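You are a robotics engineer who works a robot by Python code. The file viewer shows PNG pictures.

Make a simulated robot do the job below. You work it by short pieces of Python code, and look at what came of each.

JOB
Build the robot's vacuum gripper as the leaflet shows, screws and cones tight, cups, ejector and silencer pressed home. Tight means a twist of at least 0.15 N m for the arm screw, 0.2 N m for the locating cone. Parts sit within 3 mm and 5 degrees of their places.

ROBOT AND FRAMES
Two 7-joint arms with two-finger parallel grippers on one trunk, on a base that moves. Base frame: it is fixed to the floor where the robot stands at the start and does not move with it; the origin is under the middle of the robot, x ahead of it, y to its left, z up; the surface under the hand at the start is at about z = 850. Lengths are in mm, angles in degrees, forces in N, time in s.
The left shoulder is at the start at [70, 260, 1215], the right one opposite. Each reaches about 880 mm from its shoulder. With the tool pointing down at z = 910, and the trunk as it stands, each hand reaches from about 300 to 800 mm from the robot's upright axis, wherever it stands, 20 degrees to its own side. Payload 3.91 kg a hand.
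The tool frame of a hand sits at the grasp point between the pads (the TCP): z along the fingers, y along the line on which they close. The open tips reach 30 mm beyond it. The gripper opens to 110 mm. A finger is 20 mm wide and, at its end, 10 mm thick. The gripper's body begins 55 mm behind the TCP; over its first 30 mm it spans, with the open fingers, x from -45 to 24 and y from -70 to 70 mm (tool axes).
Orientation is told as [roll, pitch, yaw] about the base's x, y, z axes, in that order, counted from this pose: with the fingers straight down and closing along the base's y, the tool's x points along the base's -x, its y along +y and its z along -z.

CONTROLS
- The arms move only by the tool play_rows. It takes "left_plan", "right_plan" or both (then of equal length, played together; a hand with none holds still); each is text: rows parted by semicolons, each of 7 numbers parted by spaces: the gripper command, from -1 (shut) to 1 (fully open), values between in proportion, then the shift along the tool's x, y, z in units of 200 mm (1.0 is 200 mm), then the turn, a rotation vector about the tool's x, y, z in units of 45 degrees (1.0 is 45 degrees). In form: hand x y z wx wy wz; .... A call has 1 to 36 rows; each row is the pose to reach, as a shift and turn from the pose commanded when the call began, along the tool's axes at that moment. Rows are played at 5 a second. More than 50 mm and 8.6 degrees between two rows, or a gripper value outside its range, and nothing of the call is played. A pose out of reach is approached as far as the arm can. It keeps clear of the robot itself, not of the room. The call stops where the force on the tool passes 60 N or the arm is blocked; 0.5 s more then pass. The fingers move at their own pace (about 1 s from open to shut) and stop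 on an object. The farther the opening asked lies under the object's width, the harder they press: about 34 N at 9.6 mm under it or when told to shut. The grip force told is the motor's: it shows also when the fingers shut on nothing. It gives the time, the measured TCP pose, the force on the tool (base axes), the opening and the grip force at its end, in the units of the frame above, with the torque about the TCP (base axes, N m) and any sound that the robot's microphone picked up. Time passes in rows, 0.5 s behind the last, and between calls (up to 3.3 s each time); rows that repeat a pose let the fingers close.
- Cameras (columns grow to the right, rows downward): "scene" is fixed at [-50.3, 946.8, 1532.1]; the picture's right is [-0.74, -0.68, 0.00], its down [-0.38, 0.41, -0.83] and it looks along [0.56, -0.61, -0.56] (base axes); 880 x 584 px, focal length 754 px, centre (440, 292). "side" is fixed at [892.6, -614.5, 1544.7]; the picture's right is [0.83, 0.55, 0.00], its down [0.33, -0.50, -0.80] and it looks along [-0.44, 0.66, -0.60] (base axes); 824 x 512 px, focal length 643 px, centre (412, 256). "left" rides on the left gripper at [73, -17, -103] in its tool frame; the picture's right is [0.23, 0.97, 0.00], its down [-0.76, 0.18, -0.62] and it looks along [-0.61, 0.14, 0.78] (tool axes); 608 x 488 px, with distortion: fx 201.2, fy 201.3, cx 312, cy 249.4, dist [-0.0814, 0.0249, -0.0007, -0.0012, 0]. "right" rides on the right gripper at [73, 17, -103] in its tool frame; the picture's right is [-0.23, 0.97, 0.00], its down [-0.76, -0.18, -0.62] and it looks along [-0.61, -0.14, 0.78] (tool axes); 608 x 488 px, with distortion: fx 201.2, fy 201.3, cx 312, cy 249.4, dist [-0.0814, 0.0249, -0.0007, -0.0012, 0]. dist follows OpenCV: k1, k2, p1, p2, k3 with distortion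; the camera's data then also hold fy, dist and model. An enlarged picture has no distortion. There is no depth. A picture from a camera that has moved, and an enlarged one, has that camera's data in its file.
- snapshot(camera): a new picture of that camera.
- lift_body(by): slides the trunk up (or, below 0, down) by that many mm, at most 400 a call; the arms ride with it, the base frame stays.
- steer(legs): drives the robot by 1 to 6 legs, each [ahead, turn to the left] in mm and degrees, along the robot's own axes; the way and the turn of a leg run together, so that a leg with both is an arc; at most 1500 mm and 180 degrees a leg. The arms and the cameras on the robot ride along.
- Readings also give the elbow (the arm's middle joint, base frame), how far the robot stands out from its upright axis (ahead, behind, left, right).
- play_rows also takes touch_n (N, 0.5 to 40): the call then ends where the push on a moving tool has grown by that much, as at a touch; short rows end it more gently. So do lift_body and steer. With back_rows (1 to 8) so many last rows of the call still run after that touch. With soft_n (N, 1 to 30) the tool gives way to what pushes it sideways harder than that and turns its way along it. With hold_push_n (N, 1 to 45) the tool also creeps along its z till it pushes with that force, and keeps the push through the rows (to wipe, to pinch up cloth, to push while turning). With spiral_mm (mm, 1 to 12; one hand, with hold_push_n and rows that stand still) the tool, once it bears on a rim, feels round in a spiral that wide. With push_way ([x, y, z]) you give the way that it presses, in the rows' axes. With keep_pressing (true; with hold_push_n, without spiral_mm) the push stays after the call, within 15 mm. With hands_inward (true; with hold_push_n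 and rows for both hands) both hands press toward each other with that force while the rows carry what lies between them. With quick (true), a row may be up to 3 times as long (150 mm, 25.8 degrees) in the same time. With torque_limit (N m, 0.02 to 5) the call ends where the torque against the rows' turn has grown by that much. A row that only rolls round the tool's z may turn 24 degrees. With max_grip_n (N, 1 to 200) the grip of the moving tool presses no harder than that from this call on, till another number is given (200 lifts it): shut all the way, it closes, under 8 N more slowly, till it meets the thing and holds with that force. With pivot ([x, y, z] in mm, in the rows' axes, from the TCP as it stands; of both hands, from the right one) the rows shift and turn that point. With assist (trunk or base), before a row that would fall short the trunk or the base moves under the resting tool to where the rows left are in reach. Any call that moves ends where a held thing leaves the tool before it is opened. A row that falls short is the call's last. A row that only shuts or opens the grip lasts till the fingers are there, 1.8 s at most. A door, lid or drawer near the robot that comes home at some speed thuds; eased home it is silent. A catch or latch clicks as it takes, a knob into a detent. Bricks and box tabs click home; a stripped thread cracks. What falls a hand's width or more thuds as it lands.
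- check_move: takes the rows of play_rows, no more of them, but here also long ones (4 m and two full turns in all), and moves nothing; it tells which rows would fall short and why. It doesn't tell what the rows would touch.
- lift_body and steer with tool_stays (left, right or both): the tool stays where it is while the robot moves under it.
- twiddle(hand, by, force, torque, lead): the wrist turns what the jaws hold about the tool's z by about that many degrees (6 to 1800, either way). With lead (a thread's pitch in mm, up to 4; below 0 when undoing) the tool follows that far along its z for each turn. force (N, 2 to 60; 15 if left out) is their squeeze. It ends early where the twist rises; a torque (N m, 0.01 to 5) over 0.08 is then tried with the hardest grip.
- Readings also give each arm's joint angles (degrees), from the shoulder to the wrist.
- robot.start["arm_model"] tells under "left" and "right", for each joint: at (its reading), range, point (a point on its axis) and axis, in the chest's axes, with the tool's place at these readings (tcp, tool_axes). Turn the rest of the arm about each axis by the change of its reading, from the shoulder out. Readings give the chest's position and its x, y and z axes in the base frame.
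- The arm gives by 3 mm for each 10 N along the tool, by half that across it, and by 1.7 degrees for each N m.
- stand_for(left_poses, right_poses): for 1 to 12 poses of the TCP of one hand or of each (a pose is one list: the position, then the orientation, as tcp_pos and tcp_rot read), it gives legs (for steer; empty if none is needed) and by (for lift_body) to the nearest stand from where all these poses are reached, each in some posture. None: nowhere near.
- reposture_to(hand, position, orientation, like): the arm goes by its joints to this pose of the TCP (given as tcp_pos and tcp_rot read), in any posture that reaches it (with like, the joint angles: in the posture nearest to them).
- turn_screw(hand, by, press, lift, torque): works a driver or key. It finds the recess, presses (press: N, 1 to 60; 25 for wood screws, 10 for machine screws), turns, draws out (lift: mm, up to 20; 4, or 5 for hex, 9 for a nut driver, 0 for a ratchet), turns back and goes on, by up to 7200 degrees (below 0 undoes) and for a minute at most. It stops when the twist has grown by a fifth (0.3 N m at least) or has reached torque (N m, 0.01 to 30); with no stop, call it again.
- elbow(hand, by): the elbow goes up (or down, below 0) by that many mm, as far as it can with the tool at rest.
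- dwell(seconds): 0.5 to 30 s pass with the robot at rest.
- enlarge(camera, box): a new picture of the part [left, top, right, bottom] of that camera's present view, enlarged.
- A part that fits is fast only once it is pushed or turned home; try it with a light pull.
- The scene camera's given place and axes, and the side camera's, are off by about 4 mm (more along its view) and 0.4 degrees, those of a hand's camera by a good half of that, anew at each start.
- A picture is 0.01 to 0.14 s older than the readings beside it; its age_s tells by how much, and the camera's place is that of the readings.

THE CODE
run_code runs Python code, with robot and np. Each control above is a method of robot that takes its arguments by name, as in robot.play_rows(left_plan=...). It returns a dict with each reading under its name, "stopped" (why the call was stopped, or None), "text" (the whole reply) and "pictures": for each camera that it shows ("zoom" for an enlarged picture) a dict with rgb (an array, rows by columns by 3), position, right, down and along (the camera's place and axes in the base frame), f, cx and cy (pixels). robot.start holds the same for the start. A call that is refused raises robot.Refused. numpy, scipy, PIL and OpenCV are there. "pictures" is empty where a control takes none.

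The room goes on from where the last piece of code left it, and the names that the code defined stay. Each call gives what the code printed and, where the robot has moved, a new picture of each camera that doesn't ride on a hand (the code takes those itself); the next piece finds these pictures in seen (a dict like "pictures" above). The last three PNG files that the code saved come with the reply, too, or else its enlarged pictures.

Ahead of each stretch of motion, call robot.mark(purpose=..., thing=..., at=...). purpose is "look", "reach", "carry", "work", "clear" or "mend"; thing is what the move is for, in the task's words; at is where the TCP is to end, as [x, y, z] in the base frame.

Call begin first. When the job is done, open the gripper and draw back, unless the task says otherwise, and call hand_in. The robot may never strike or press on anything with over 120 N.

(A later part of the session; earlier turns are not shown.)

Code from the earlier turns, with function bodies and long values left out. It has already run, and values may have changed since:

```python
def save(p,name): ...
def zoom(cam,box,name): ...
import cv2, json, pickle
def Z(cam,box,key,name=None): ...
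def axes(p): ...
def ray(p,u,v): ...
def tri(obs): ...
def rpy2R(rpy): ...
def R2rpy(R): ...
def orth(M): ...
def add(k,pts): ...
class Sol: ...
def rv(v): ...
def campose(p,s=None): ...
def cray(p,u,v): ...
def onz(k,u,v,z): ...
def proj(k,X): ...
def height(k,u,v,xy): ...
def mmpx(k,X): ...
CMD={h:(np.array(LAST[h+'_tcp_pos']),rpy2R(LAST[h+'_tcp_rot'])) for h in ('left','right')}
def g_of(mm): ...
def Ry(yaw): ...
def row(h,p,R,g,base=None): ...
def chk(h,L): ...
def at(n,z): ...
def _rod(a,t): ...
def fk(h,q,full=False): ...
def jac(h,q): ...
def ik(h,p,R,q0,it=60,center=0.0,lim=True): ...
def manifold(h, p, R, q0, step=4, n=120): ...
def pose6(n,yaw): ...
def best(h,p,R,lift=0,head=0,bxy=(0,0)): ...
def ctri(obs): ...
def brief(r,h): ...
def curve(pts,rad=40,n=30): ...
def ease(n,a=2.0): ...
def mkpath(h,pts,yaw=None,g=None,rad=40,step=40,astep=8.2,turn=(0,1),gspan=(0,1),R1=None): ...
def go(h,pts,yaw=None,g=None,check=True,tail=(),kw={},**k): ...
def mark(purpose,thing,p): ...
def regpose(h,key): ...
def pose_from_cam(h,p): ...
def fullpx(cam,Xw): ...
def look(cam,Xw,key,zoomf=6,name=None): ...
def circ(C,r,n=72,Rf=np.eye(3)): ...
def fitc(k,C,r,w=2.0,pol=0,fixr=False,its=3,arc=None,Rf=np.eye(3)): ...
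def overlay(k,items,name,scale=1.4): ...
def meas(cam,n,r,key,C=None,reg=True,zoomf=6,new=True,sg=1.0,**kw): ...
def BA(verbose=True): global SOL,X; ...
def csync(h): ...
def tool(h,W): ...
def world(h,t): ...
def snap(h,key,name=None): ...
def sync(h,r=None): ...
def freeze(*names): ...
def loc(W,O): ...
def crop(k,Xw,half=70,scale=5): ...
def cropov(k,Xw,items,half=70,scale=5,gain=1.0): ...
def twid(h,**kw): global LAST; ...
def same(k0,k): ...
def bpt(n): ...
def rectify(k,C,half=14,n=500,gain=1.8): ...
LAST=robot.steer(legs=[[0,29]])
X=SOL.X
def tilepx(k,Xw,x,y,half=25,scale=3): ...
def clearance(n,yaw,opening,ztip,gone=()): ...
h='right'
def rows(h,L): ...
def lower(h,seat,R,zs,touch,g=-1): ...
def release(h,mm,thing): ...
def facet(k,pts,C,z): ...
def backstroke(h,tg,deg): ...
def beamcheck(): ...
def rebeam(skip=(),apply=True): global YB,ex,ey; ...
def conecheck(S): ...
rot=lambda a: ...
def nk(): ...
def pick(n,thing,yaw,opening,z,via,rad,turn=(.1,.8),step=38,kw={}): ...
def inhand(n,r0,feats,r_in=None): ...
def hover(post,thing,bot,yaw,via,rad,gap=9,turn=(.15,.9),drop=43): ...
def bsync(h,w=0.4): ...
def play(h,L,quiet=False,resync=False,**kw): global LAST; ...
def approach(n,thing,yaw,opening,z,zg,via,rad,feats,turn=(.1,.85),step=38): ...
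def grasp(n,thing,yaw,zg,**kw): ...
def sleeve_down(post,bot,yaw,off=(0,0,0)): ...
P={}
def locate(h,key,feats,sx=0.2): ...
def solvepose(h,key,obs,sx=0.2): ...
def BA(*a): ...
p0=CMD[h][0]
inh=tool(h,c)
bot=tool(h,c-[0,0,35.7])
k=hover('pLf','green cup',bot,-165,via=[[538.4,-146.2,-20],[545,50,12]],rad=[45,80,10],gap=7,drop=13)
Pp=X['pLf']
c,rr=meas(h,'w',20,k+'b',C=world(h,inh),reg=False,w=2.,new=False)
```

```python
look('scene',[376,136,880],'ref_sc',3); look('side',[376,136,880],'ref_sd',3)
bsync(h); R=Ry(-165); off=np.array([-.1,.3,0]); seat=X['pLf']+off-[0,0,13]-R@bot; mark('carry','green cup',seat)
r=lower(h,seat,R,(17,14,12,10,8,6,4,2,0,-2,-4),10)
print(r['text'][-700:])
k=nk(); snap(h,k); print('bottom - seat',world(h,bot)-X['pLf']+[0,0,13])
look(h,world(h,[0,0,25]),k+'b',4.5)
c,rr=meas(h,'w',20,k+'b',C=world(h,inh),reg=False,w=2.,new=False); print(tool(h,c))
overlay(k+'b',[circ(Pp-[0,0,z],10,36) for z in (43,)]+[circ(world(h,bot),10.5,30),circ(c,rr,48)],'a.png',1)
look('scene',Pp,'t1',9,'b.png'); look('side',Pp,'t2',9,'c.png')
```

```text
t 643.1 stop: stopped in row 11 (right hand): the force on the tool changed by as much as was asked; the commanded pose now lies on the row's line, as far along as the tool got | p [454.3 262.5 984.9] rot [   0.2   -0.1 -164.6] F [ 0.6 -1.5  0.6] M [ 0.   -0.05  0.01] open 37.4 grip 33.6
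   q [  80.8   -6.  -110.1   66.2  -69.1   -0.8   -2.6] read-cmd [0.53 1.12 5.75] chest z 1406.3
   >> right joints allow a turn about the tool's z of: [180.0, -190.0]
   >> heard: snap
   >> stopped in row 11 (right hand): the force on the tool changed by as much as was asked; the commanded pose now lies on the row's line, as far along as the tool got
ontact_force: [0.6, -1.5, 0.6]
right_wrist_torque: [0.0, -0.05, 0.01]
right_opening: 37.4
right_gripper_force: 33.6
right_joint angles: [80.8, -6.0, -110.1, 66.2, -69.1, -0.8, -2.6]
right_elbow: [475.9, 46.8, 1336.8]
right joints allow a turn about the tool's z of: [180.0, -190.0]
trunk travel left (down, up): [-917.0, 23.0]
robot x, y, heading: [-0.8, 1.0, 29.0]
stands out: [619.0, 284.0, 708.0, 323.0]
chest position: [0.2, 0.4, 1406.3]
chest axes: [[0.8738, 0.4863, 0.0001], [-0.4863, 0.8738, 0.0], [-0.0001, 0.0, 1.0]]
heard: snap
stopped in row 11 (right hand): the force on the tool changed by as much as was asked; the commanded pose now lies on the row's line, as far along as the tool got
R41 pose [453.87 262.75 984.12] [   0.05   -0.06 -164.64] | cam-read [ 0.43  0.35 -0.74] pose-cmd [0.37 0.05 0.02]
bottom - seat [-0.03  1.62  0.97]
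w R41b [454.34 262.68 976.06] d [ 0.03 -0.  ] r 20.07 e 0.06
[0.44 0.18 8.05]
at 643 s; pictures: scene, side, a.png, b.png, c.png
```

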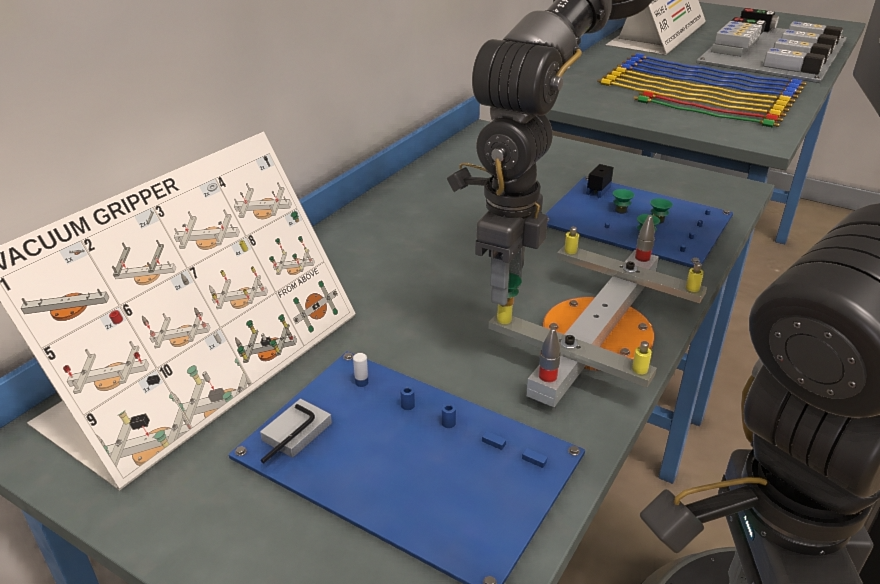

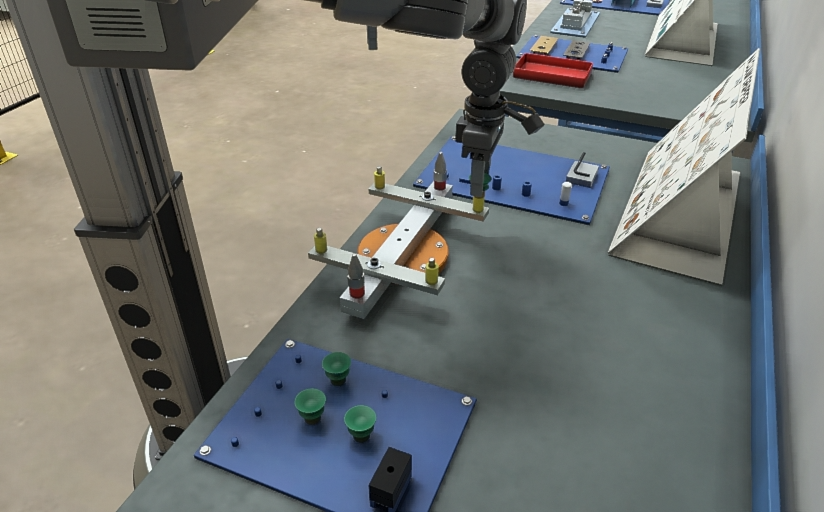

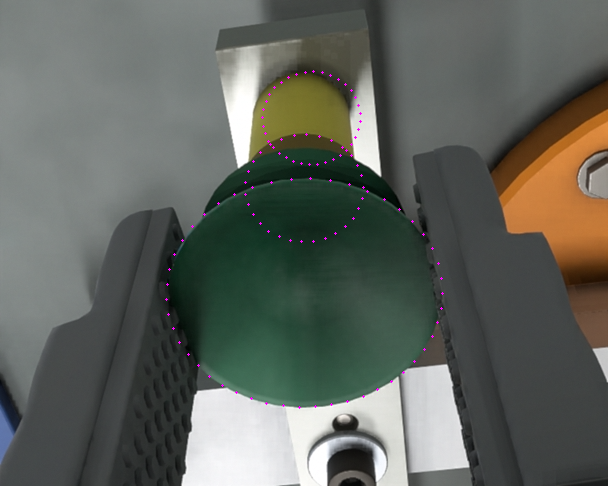

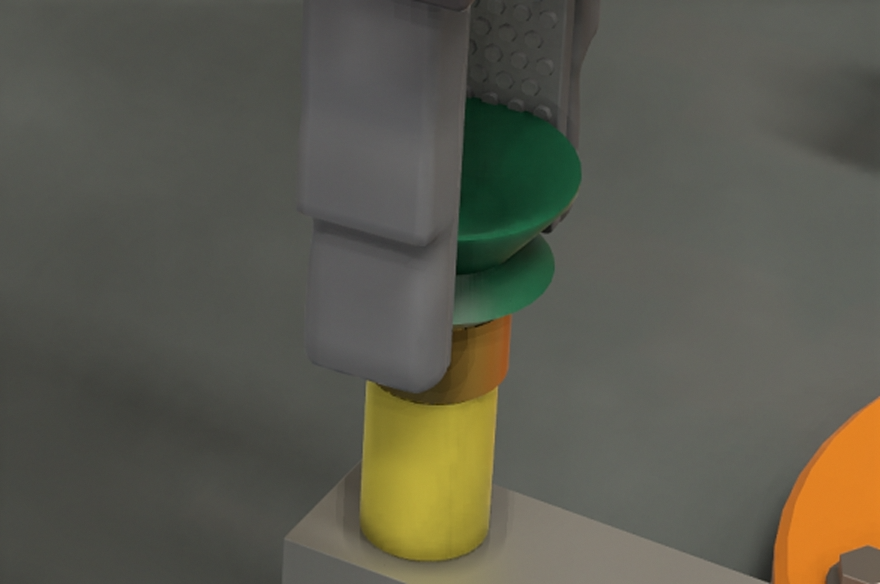

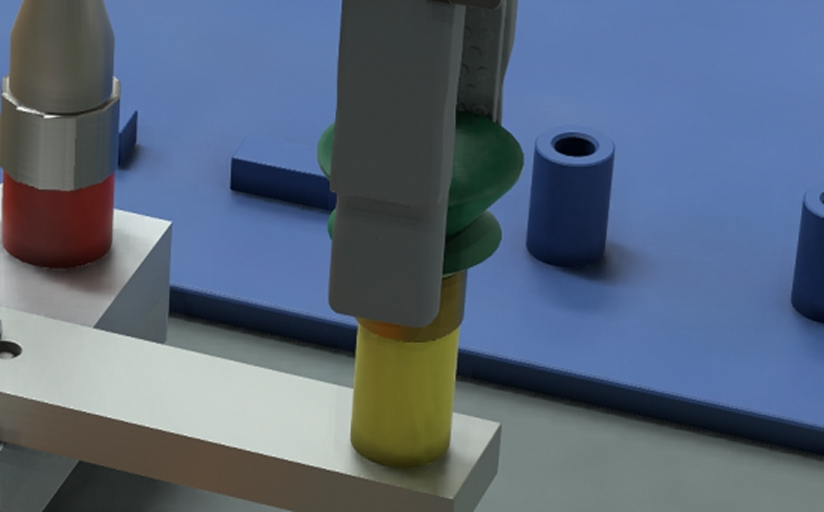

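```python
p0,Rc=CMD[h]; z0=LAST['right_tcp_pos'][2]; mark('work','green cup',p0)
r=play(h,[(p0+[0,0,d],Rc,-1) for d in (0.8,1.6,1.6,1.6)],touch_n=6)
print(z0,r['right_tcp_pos'],r['right_contact_force']); print([l for l in r['text'].split('\n') if 'mean' in l or 'heard' in l])
look('scene',Pp,'t3',9,'b.png')
```

```text
t 644.0 stop: None | p [454.3 262.5 984.9] rot [   0.2   -0.1 -164.6] F [ 1.  -1.6 -1.3] M [ 0.   -0.05  0.  ] open 37.4 grip 33.7
   q [  80.8   -6.1 -110.    66.3  -69.2   -0.8   -2.5] read-cmd [ 0.8 -0.2 -0.8] chest z 1406.4
   >> right joints allow a turn about the tool's z of: [180.0, -190.0]
984.9 [454.3, 262.5, 984.9] [1.0, -1.6, -1.3]
['left_mean force: [0.13, -0.55, 0.15]', 'right_mean force: [1.45, -2.58, -1.78]']
at 644 s; pictures: scene, side, b.png
```

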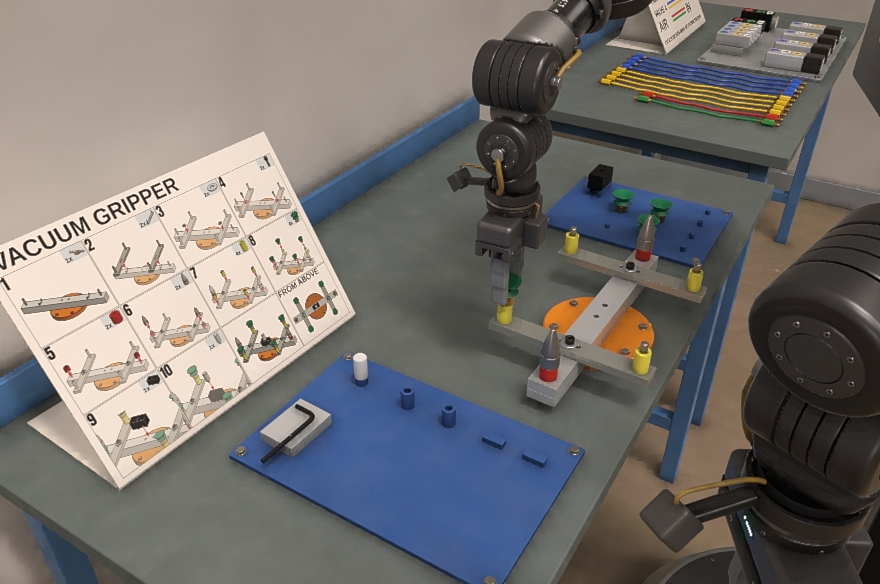

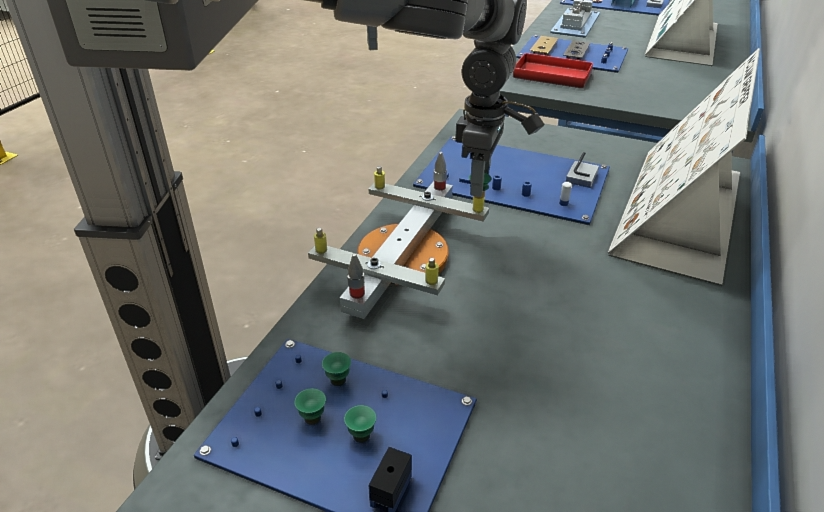

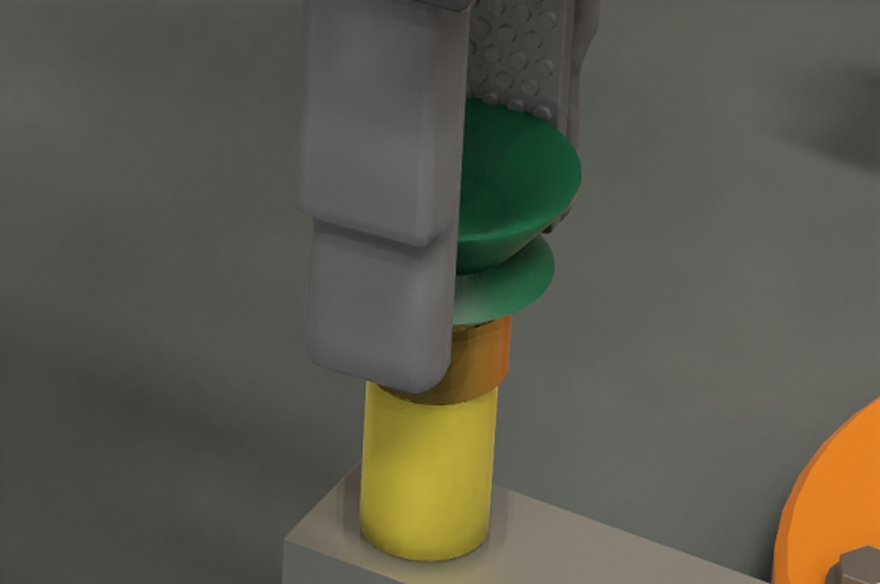

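```python
p1,Rc=CMD[h]
r=play(h,[(p1+[0,0,d],Rc,-1) for d in (1.2,1.2,1.2)],touch_n=6)
print(z0,r['right_tcp_pos'],r['right_contact_force']); print([l for l in r['text'].split('\n') if 'mean' in l or 'heard' in l])
look('scene',Pp,'t4',9,'b.png')
```

```text
t 644.8 stop: None | p [454.2 262.6 984.9] rot [   0.2   -0.1 -164.6] F [ 2.7 -2.4 -3.8] M [ 0.01 -0.05  0.  ] open 37.4 grip 34.1
   q [  80.8   -6.  -110.    66.3  -69.2   -0.8   -2.5] read-cmd [ 0.7 -0.1 -2. ] chest z 1406.4
   >> right joints allow a turn about the tool's z of: [180.0, -190.0]
984.9 [454.2, 262.6, 984.9] [2.7, -2.4, -3.8]
['left_mean force: [0.4, 0.24, 0.04]', 'right_mean force: [1.4, -2.23, -4.19]']
at 645 s; pictures: scene, side, b.png
```

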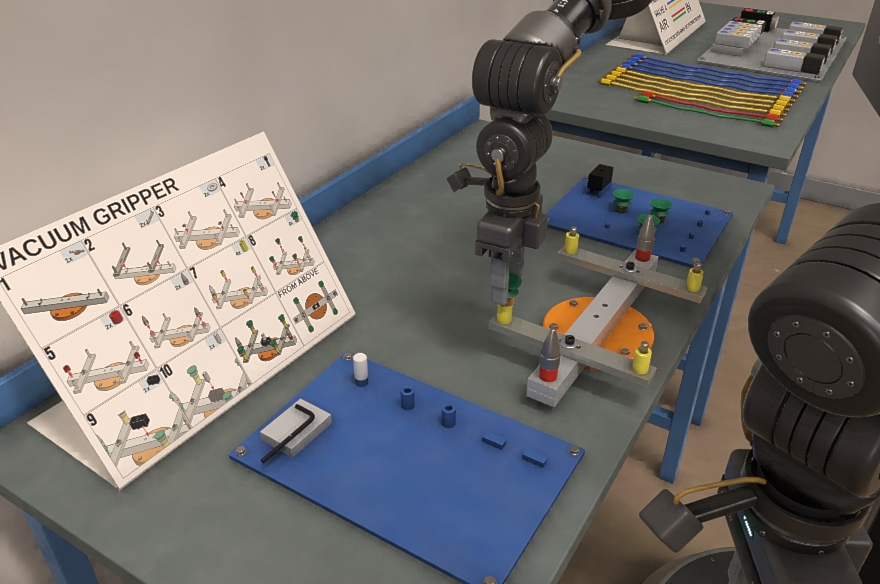

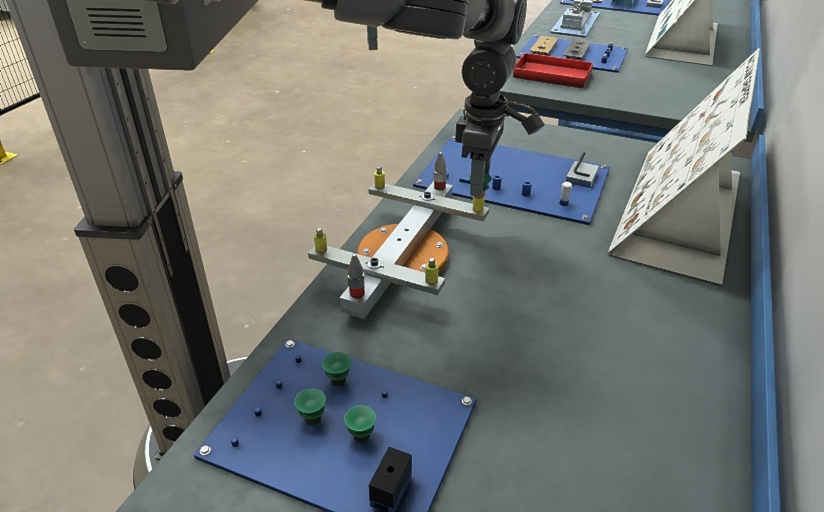

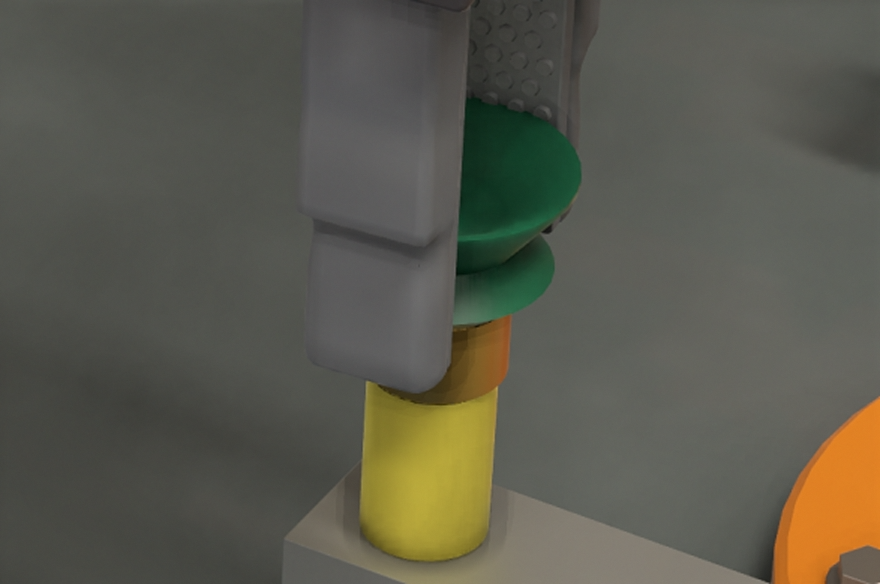

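```python
release(h,50,'green cup')
p0=CMD[h][0]
k=approach('cup1','green cup',-170,50,930,901,[[p0[0],p0[1],1030],[480,20,1022],at('cup1',1000)],[18,80,35],[('cup1',20,0),('cup3',20,0)])
look('scene',Pp+[0,0,0],'t4',9,'b.png')
def drift(k0='ref_sc',cam='scene'):
    same(k0,'tmp'); out=[]
    for W in ([376,136,897],X['studL']-[0,0,25],X['studR']-[0,0,25]):
        u,v=np.round(proj(k0,np.array(W,float))).astype(int); a=P[k0]['rgb'].astype(np.float32).mean(2); c=P['tmp']['rgb'].astype(np.float32).mean(2)
        if not(45<u<a.shape[1]-45 and 45<v<a.shape[0]-45): continue
        m=cv2.matchTemplate(c[v-40:v+41,u-40:u+41],a[v-30:v+31,u-30:u+31],cv2.TM_CCOEFF_NORMED); mm=cv2.resize(m,None,fx=8,fy=8,interpolation=cv2.INTER_CUBIC); _,mx,_,l=cv2.minMaxLoc(mm)
        d=onz('tmp',u+(l[0]+.5)/8-10.5,v+(l[1]+.5)/8-10.5,W[2])-onz(k0,u,v,W[2]); out.append((d[:2].round(2),round(mx,2)))
    print(cam,out)
drift(); drift('ref_sd','side')
```

```text
t 649.4 stop: None | p [ 468.6 -160.7  931.3] rot [   0.    -0.2 -169.8] F [ 0.  -0.2  0.5] M [ 0.    0.04 -0.02] open 50.2 grip 0.0
   q [  71.4   57.4 -117.4  118.3  -54.6  -28.   -16.7] read-cmd [ 0.89 -1.    1.3 ] chest z 1409.0
   >> right joints allow a turn about the tool's z of: [190.0, -160.0]
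R42 pose [ 467.88 -160.77  929.87] [   0.08   -0.18 -169.79] | cam-read [-0.54 -0.7  -2.9 ] pose-cmd [ 0.16 -1.07 -0.13]
cup1 R42_cup1 [ 468.02 -158.83  893.12] d [0.3  0.87] r 20.12 e 0.07
cup3 R42_cup3 [ 481.79 -229.63  893.1 ] d [0.37 0.62] r 20.03 e 0.06
   -> [ 467.58 -161.41  929.84] [   0.11   -0.2  -169.81] minus cmd [-0.13 -1.71 -0.16] minus read [-1.02 -0.71 -1.46] cost 1.5
part in tool [ 0.56 -1.73 36.72]
scene [(array([-0.01,  0.06]), 1.0), (array([-0.05,  0.03]), 1.0), (array([-0.01,  0.06]), 0.99)]
side [(array([-0.02,  0.09]), 1.0), (array([-0.02, -0.01]), 1.0), (array([-0.95,  3.44]), 0.52)]
at 649 s; pictures: scene, side, b.png
```

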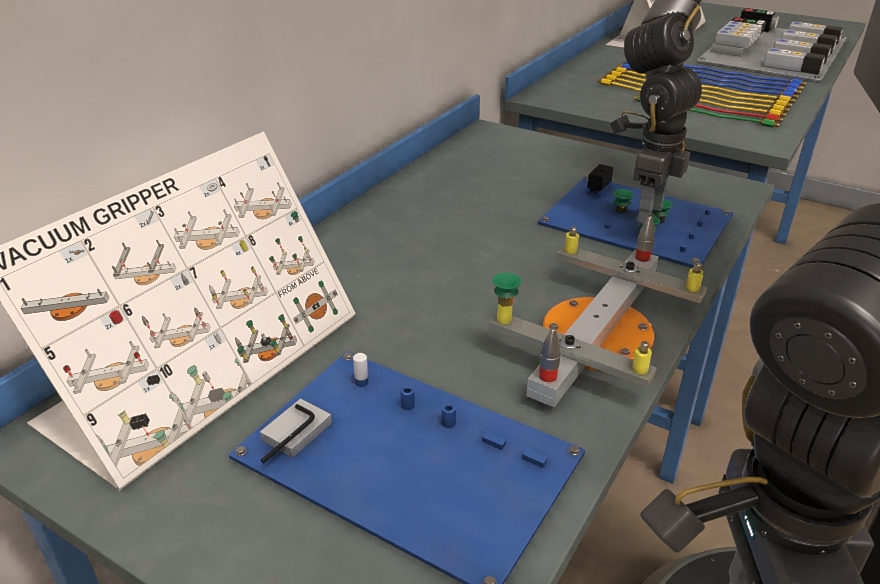

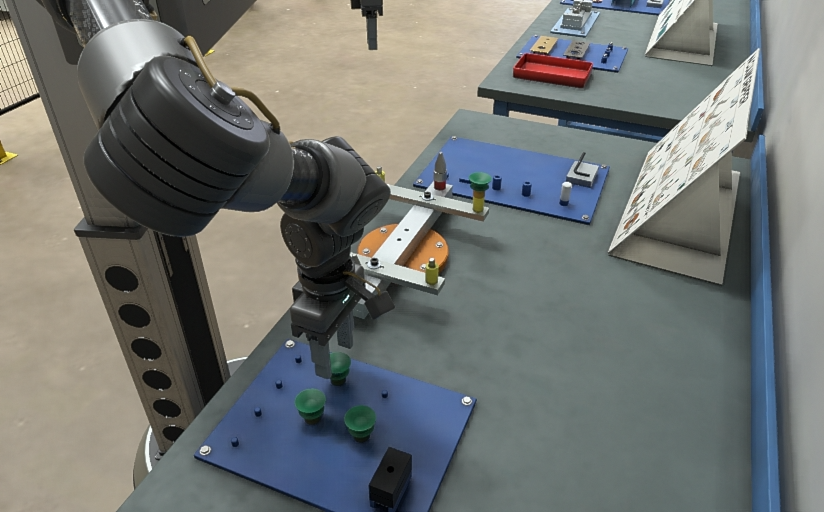

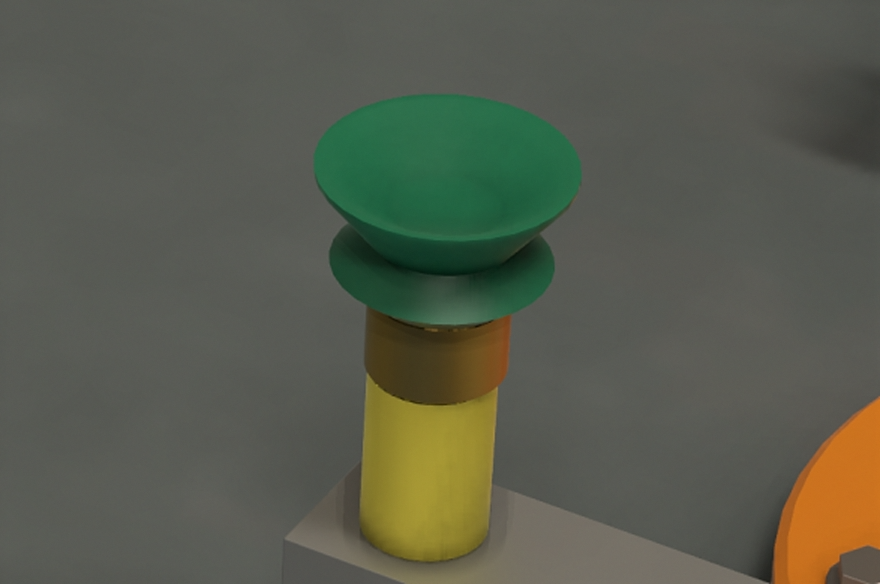

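```python
def cup_grasp(n,yaw,feats):
    r=grasp(n,'green cup',yaw,901)
    k=nk(); snap(h,k); locate(h,k,feats)
    c,rr=meas(h,'w',20,k+'a',C=X[n],reg=False,w=2.5,zoomf=5); inh=tool(h,c); bot=tool(h,c-[0,0,35.7]); print(inh,bot)
    assert abs(r['right_opening']-37.4)<1 and abs(rr-20)<.3 and np.abs(inh[:2]).max()<2.5
    bot[1]=0.15
    return inh,bot
def cup_hover(post,inh,bot,yaw,via,rad):
    k=hover(post,'green cup',bot,yaw,via=via,rad=rad,gap=7,drop=13)
    Pp=X[post]; look(h,world(h,[0,0,25]),k+'b',4.5)
    c,rr=meas(h,'w',20,k+'b',C=world(h,inh),reg=False,w=2.,new=False); print(tool(h,c))
    overlay(k+'b',[circ(Pp-[0,0,z],10,36) for z in (43,13)]+[circ(Pp-[0,0,13],5,20),circ(world(h,bot),10.5,30),circ(c,rr,48)],'a.png',2)
    look('scene',Pp,'t1',9,'b.png'); look('side',Pp,'t2',9,'c.png')
    return k
inh,bot=cup_grasp('cup1',-170,[('cup3',20,0)])
k=cup_hover('pLn',inh,bot,-170,[[467.7,-159.7,-15],[475,35,14]],[45,80,10])
```

```text
t 651.6 stop: None | p [ 467.8 -158.7  901.9] rot [   0.    -0.1 -169.8] F [ 0.  -1.2 -0.5] M [ 0.01  0.04 -0.02] open 38.2 grip 34.2
   q [  67.4   55.5 -117.3  113.5  -50.5  -28.7  -20.2] read-cmd [0.09 1.   0.9 ] chest z 1409.0
   >> right joints allow a turn about the tool's z of: [190.0, -150.0]
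R43 pose [ 467.59 -158.27  900.83] [   0.17   -0.2  -169.98] | cam-read [ 1.15  0.98 -1.69] pose-cmd [-0.13  1.43 -0.17]
cup3 R43_cup3 [ 480.22 -229.99  893.1 ] d [-1.2   0.26] r 20.01 e 0.04
   -> [ 468.37 -158.65  900.63] [   0.15   -0.19 -169.9 ] minus cmd [ 0.65  1.05 -0.37] minus read [ 0.57  0.05 -1.27] cost 2.1
w R43a [ 467.68 -159.02  893.12] d [-0.03  0.68] r 20.13 e 0.06
[-0.71  0.23  7.51] [-0.59  0.13 43.21]
t 655.6 stop: None | p [ 261.9  227.4 1004. ] rot [  -0.2    0.1 -169.9] F [0.7 1.  0.2] M [-0.01  0.03 -0.01] open 38.2 grip 34.0
   q [  83.3  -15.6 -112.3   98.8  -70.8   -9.7   43.1] read-cmd [0.29 0.01 1.41] chest z 1404.7
   >> right joints allow a turn about the tool's z of: [130.0, -220.0]
R44 pose [ 261.15  228.03 1002.74] [  -0.07    0.12 -170.  ] | cam-read [-0.65  1.62 -2.33] pose-cmd [-0.47  0.64  0.15]
ejR R44_ejR [378.38 121.21 897.3 ] d [-0.63  0.87] r 4.44 e 0.02
ejL R44_ejL [372.89 152.66 897.27] d [-0.61  0.89] r 4.43 e 0.02
   -> [ 261.49  227.62 1002.94] [   0.04    0.19 -170.02] minus cmd [-0.13  0.23  0.34] minus read [-0.41  0.22 -1.06] cost 1.2
bottom - post [0.02 0.23 7.34]
w R44b [260.87 227.31 995.43] d [0.02 0.04] r 20.08 e 0.06
[-0.69  0.19  7.51]
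at 656 s; pictures: scene, side, a.png, b.png, c.png
```

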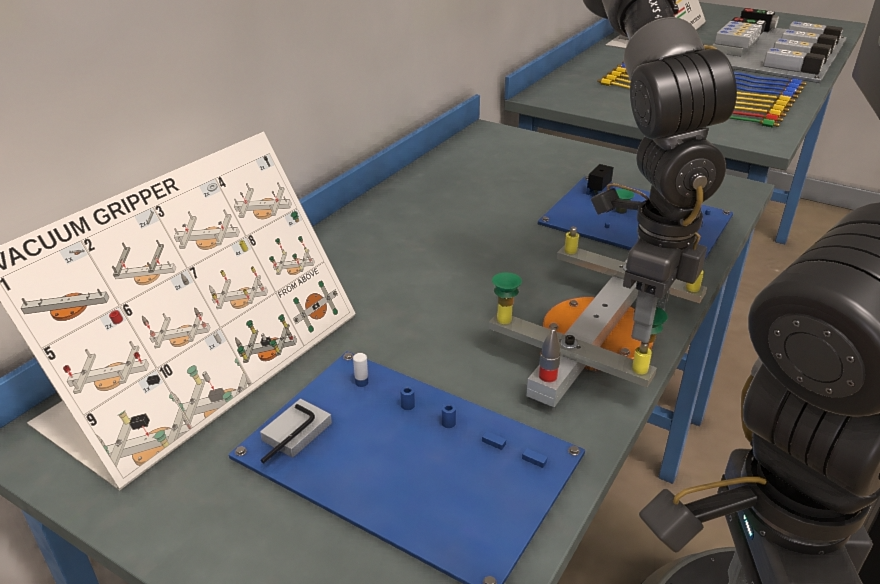

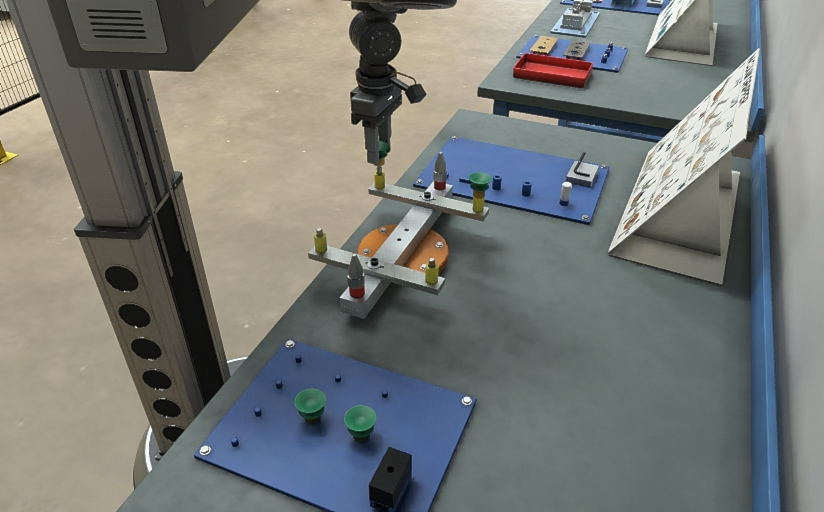

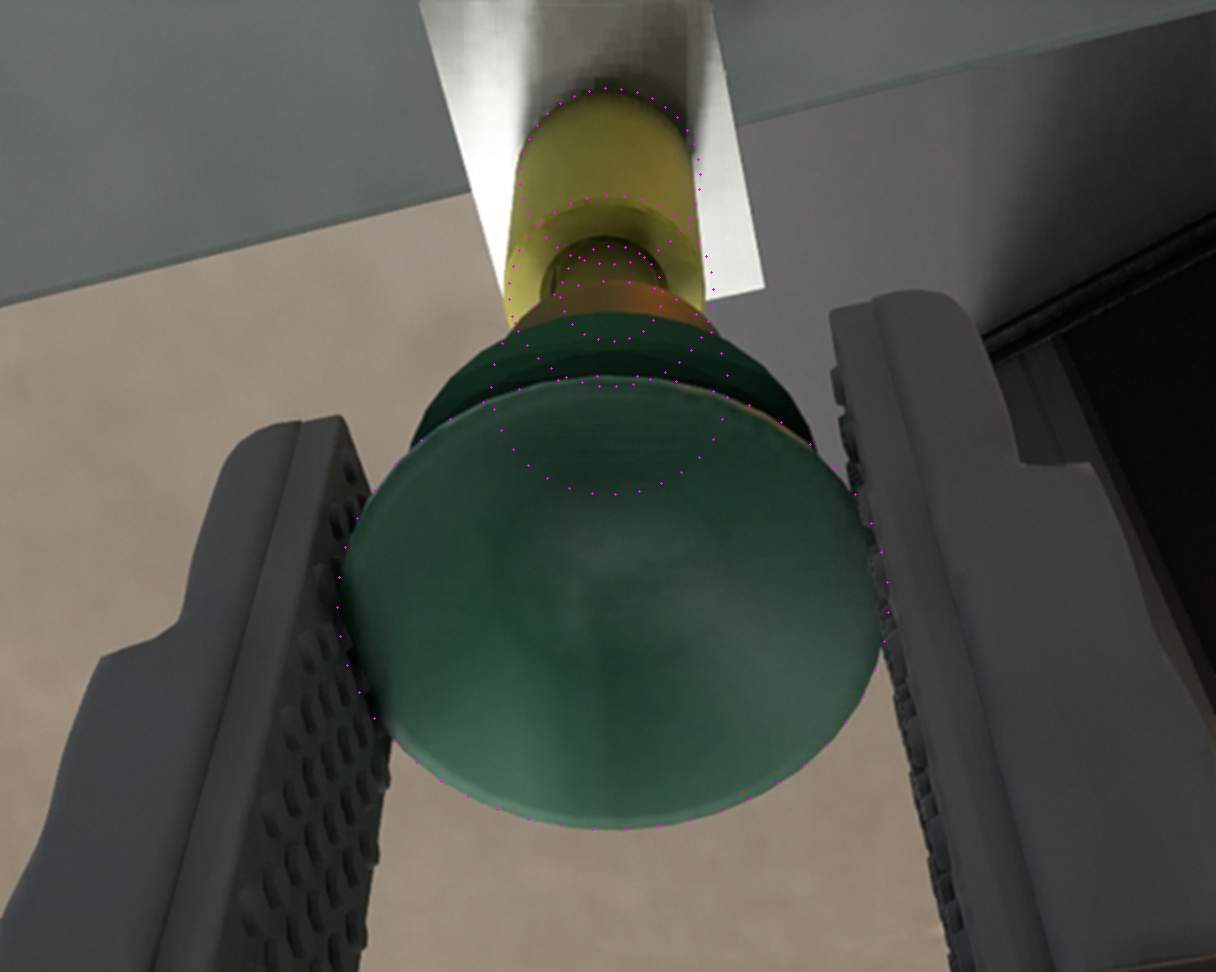

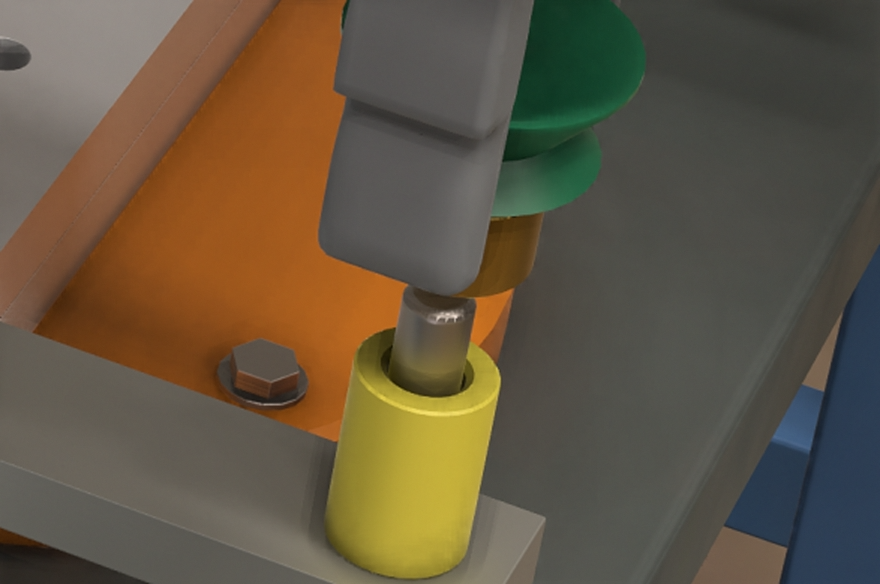

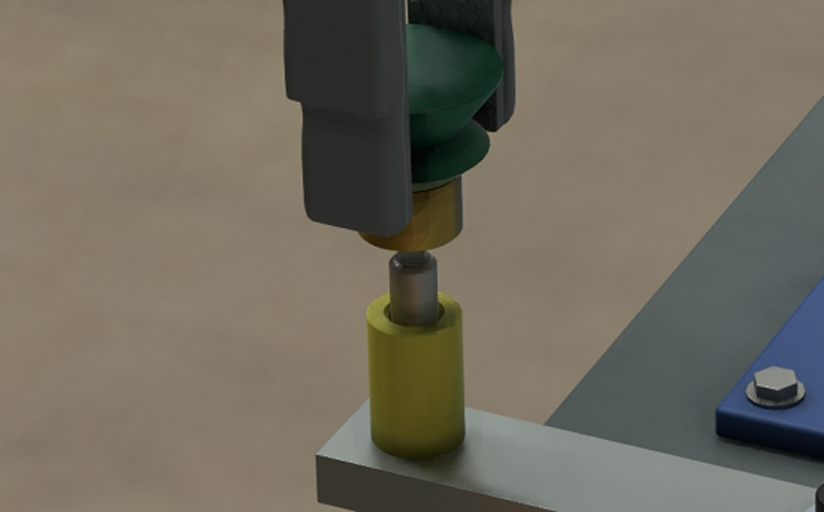

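```python
def heard(r): return [l for l in r['text'].split('\n') if l.startswith('heard')]
def pull(h,thing,d=3.0):
    p0,Rc=CMD[h]; z0=LAST[h+'_tcp_pos'][2]; mark('work',thing,p0)
    r=play(h,[(p0+[0,0,x],Rc,-1) for x in (d/2,d,d,d)],touch_n=7,quiet=True)
    print('pull: rose',round(r[h+'_tcp_pos'][2]-z0,2),'F',r[h+'_contact_force'],[l for l in r['text'].split('\n') if h+'_mean' in l or 'heard' in l],r['stopped'])
    return r[h+'_tcp_pos'][2]-z0
def cup_press(post,inh,bot,yaw,off):
    bsync(h); R=Ry(yaw); Pp=X[post]; seat=Pp+off-[0,0,13]-R@bot; mark('work','green cup',seat)
    r=lower(h,seat,R,(17,14,12,10,8,6,4,2,0,-2,-4,-6),12)
    k=nk(); snap(h,k); e=world(h,bot)-Pp+[0,0,13]; print('bottom - seat',e)
    if any('snap' in l for l in heard(r)): pull(h,'green cup')
    k=nk(); snap(h,k); look(h,world(h,[0,0,25]),k+'b',4.5)
    c,rr=meas(h,'w',20,k+'b',C=world(h,inh),reg=False,w=2.,new=False); print(tool(h,c))
    overlay(k+'b',[circ(world(h,bot),10.5,30),circ(c,rr,48)],'a.png',1)
    look('scene',Pp,'t1',9,'b.png'); look('side',Pp,'t2',9,'c.png')
cup_press('pLn',inh,bot,-170,np.array([-.2,.4,0]))
```

```text
t 658.6 stop: stopped in row 12 (right hand): the force on the tool changed by as much as was asked; the commanded pose now lies on the row's line, as far along as the tool got | p [262.2 227.4 984.1] rot [  -0.5    0.2 -169.9] F [ 0.7 -1.2  1.5] M [ 0.04  0.01 -0.01] open 38.2 grip 34.0
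   q [  81.   -15.5 -114.1   96.7  -69.2  -11.6   41. ] read-cmd [ 0.79 -0.39  7.51] chest z 1404.8
   >> right joints allow a turn about the tool's z of: [130.0, -220.0]
   >> heard: snap
   >> stopped in row 12 (right hand): the force on the tool changed by as much as was asked; the commanded pose now lies on the row's line, as far along as the tool got
R45 pose [261.62 227.58 982.79] [  -0.38    0.16 -169.95] | cam-read [-0.08  0.12 -2.49] pose-cmd [ 0.22 -0.02 -0.51]
bottom - seat [0.07 0.49 0.2 ]
pull: rose 0.1 F [1.3, 0.4, 2.3] ['heard: pop'] stopped in row 3 (right hand): the force on the tool changed by as much as was asked; the commanded pose now lies on the row's line, as far along as the tool got
R46 pose [261.15 227.74 983.15] [  -0.43   -0.1  -170.  ] | cam-read [ 0.35 -0.   -1.65] pose-cmd [ 0.35 -0.06 -0.25]
w R46b [260.45 227.56 975.64] d [-0.01  0.11] r 20.14 e 0.06
[-0.7   0.12  7.51]
at 660 s; pictures: scene, side, a.png, b.png, c.png
```

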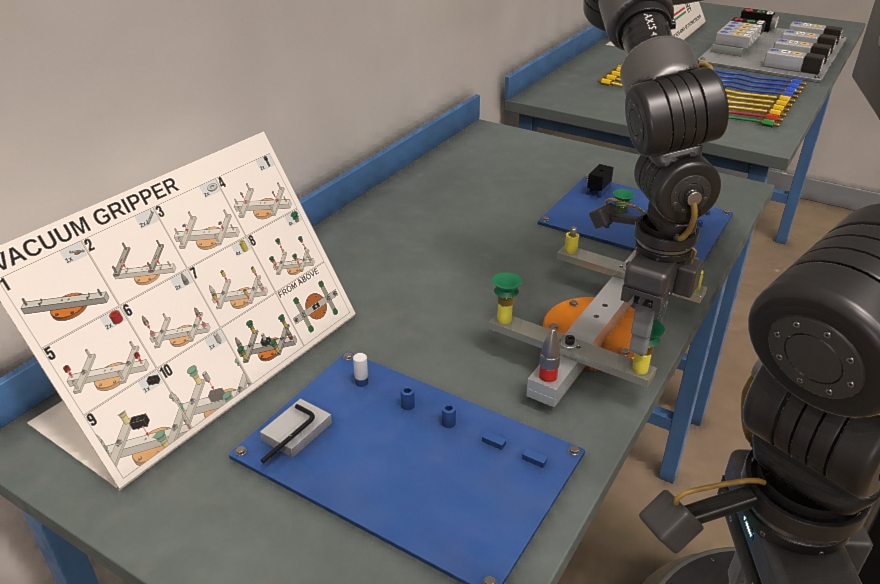

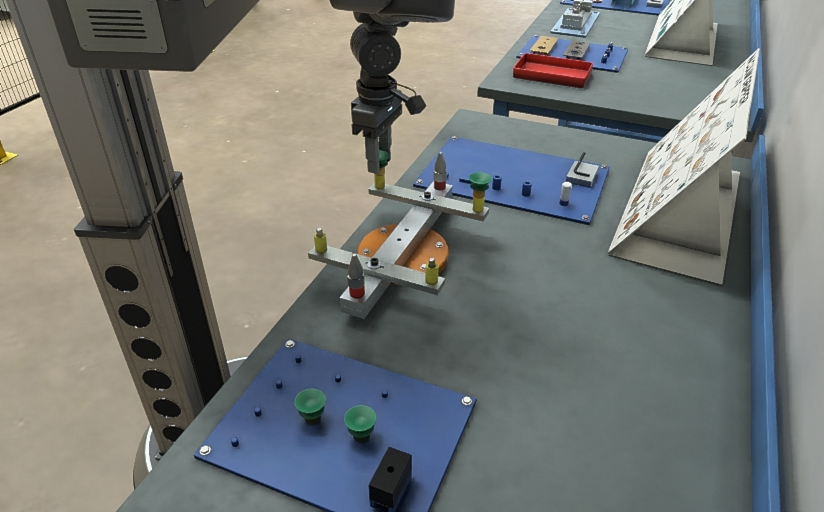

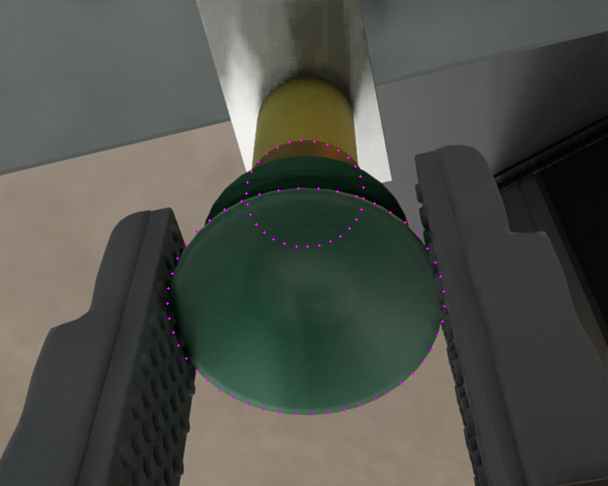

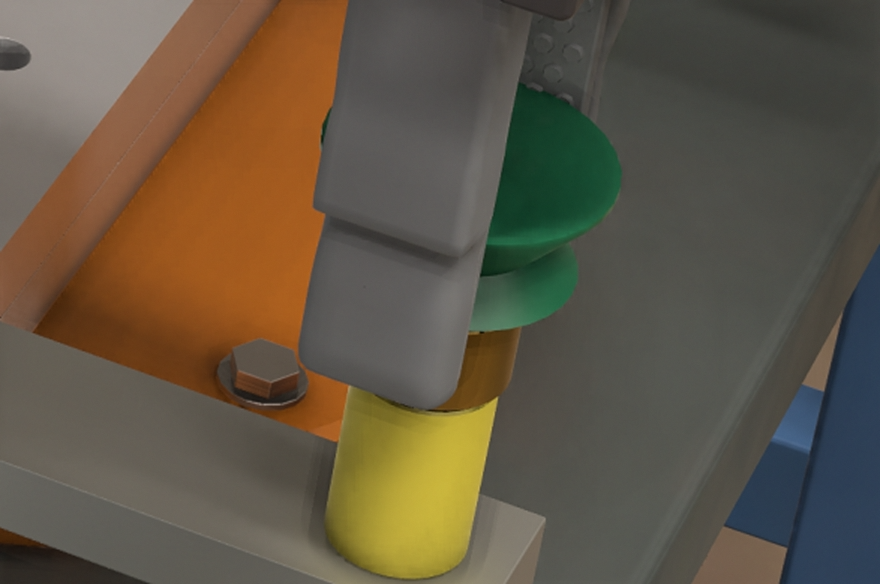

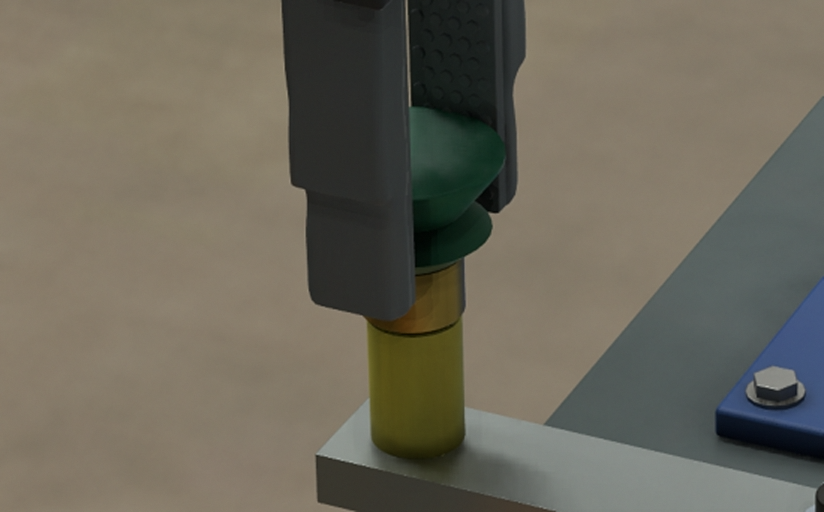

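```python
def pull(h,thing,d=1.4):
    p0,Rc=CMD[h]; z0=LAST[h+'_tcp_pos'][2]; f0=LAST[h+'_contact_force']; mark('work',thing,p0)
    r=play(h,[(p0+[0,0,x],Rc,-1) for x in (d/2,d,d,d)],touch_n=4.5,quiet=True)
    print('pull: rose',round(r[h+'_tcp_pos'][2]-z0,2),'F0',f0,'F',r[h+'_contact_force'],[l for l in r['text'].split('\n') if h+'_mean' in l or 'heard' in l],r['stopped'])
    return r[h+'_tcp_pos'][2]-z0
p0,Rc=CMD[h]; mark('mend','green cup',p0)
r=play(h,[(p0+[0,0,z],Rc,-1) for z in (4,10,16,18)])
r=play(h,[(p0+[0,0,z],Rc,-1) for z in (15,12,9,6,4,2,0,-2,-4,-6)],touch_n=12)
look('side',X['pLn'],'t2',9,'c.png')
```

```text
t 661.0 stop: None | p [ 262.   228.5 1001.9] rot [  -0.5   -0.1 -169.9] F [ 1.1  0.3 -0.7] M [0.03 0.03 0.  ] open 38.2 grip 33.6
   q [  82.8  -15.1 -112.    98.8  -70.7  -10.1   42.6] read-cmd [1.2 0.7 0.5] chest z 1405.6
   >> right joints allow a turn about the tool's z of: [130.0, -220.0]
t 663.6 stop: stopped in row 10 (right hand): the force on the tool changed by as much as was asked; the commanded pose now lies on the row's line, as far along as the tool got | p [261.8 227.6 983.9] rot [  -0.6   -0.1 -169.9] F [2.2 0.  1.1] M [0.04 0.01 0.02] open 38.2 grip 33.4
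   q [  80.7  -15.3 -113.7   96.6  -69.4  -11.6   40.6] read-cmd [ 1.  -0.2  6.5] chest z 1405.5
   >> right joints allow a turn about the tool's z of: [130.0, -220.0]
   >> heard: snap
   >> stopped in row 10 (right hand): the force on the tool changed by as much as was asked; the commanded pose now lies on the row's line, as far along as the tool got
at 664 s; pictures: scene, side, c.png
```

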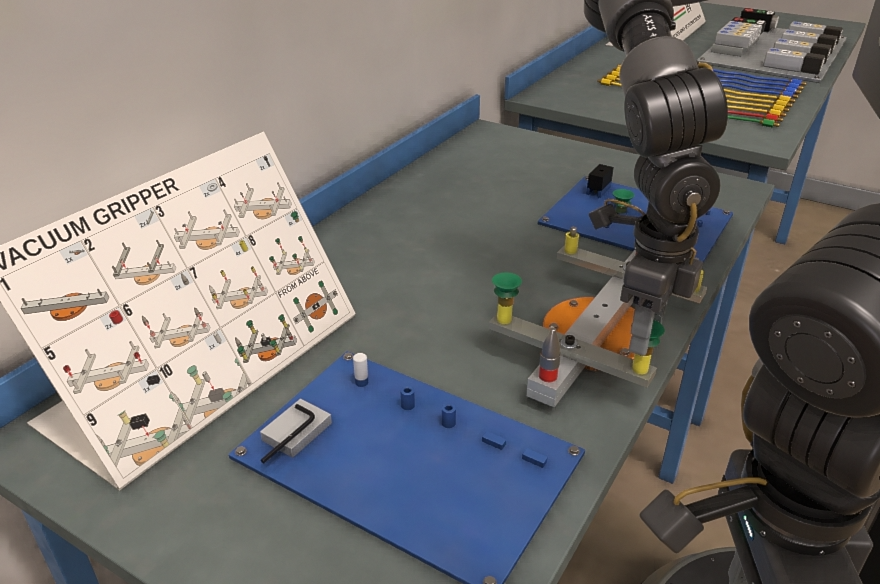

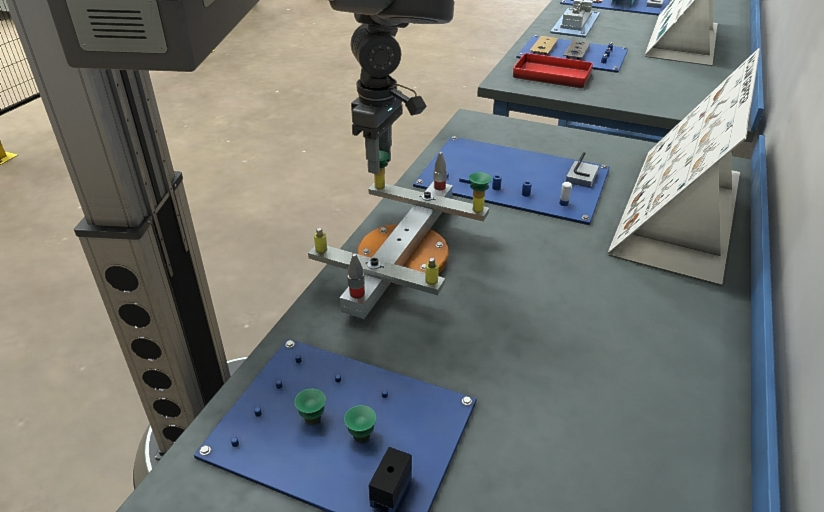

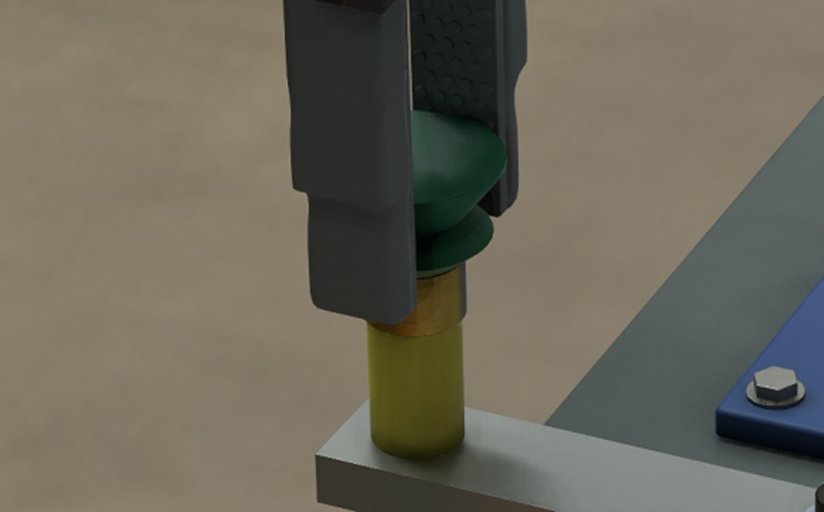

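```python
pull(h,'green cup',1.4)
look('side',X['pLn'],'t2',9,'c.png')
```

```text
pull: rose 0.1 F0 [2.2, 0.0, 1.1] F [2.0, 0.1, -2.4] ['right_mean force: [2.0, 1.08, -2.74]'] None
at 665 s; pictures: scene, side, c.png
```

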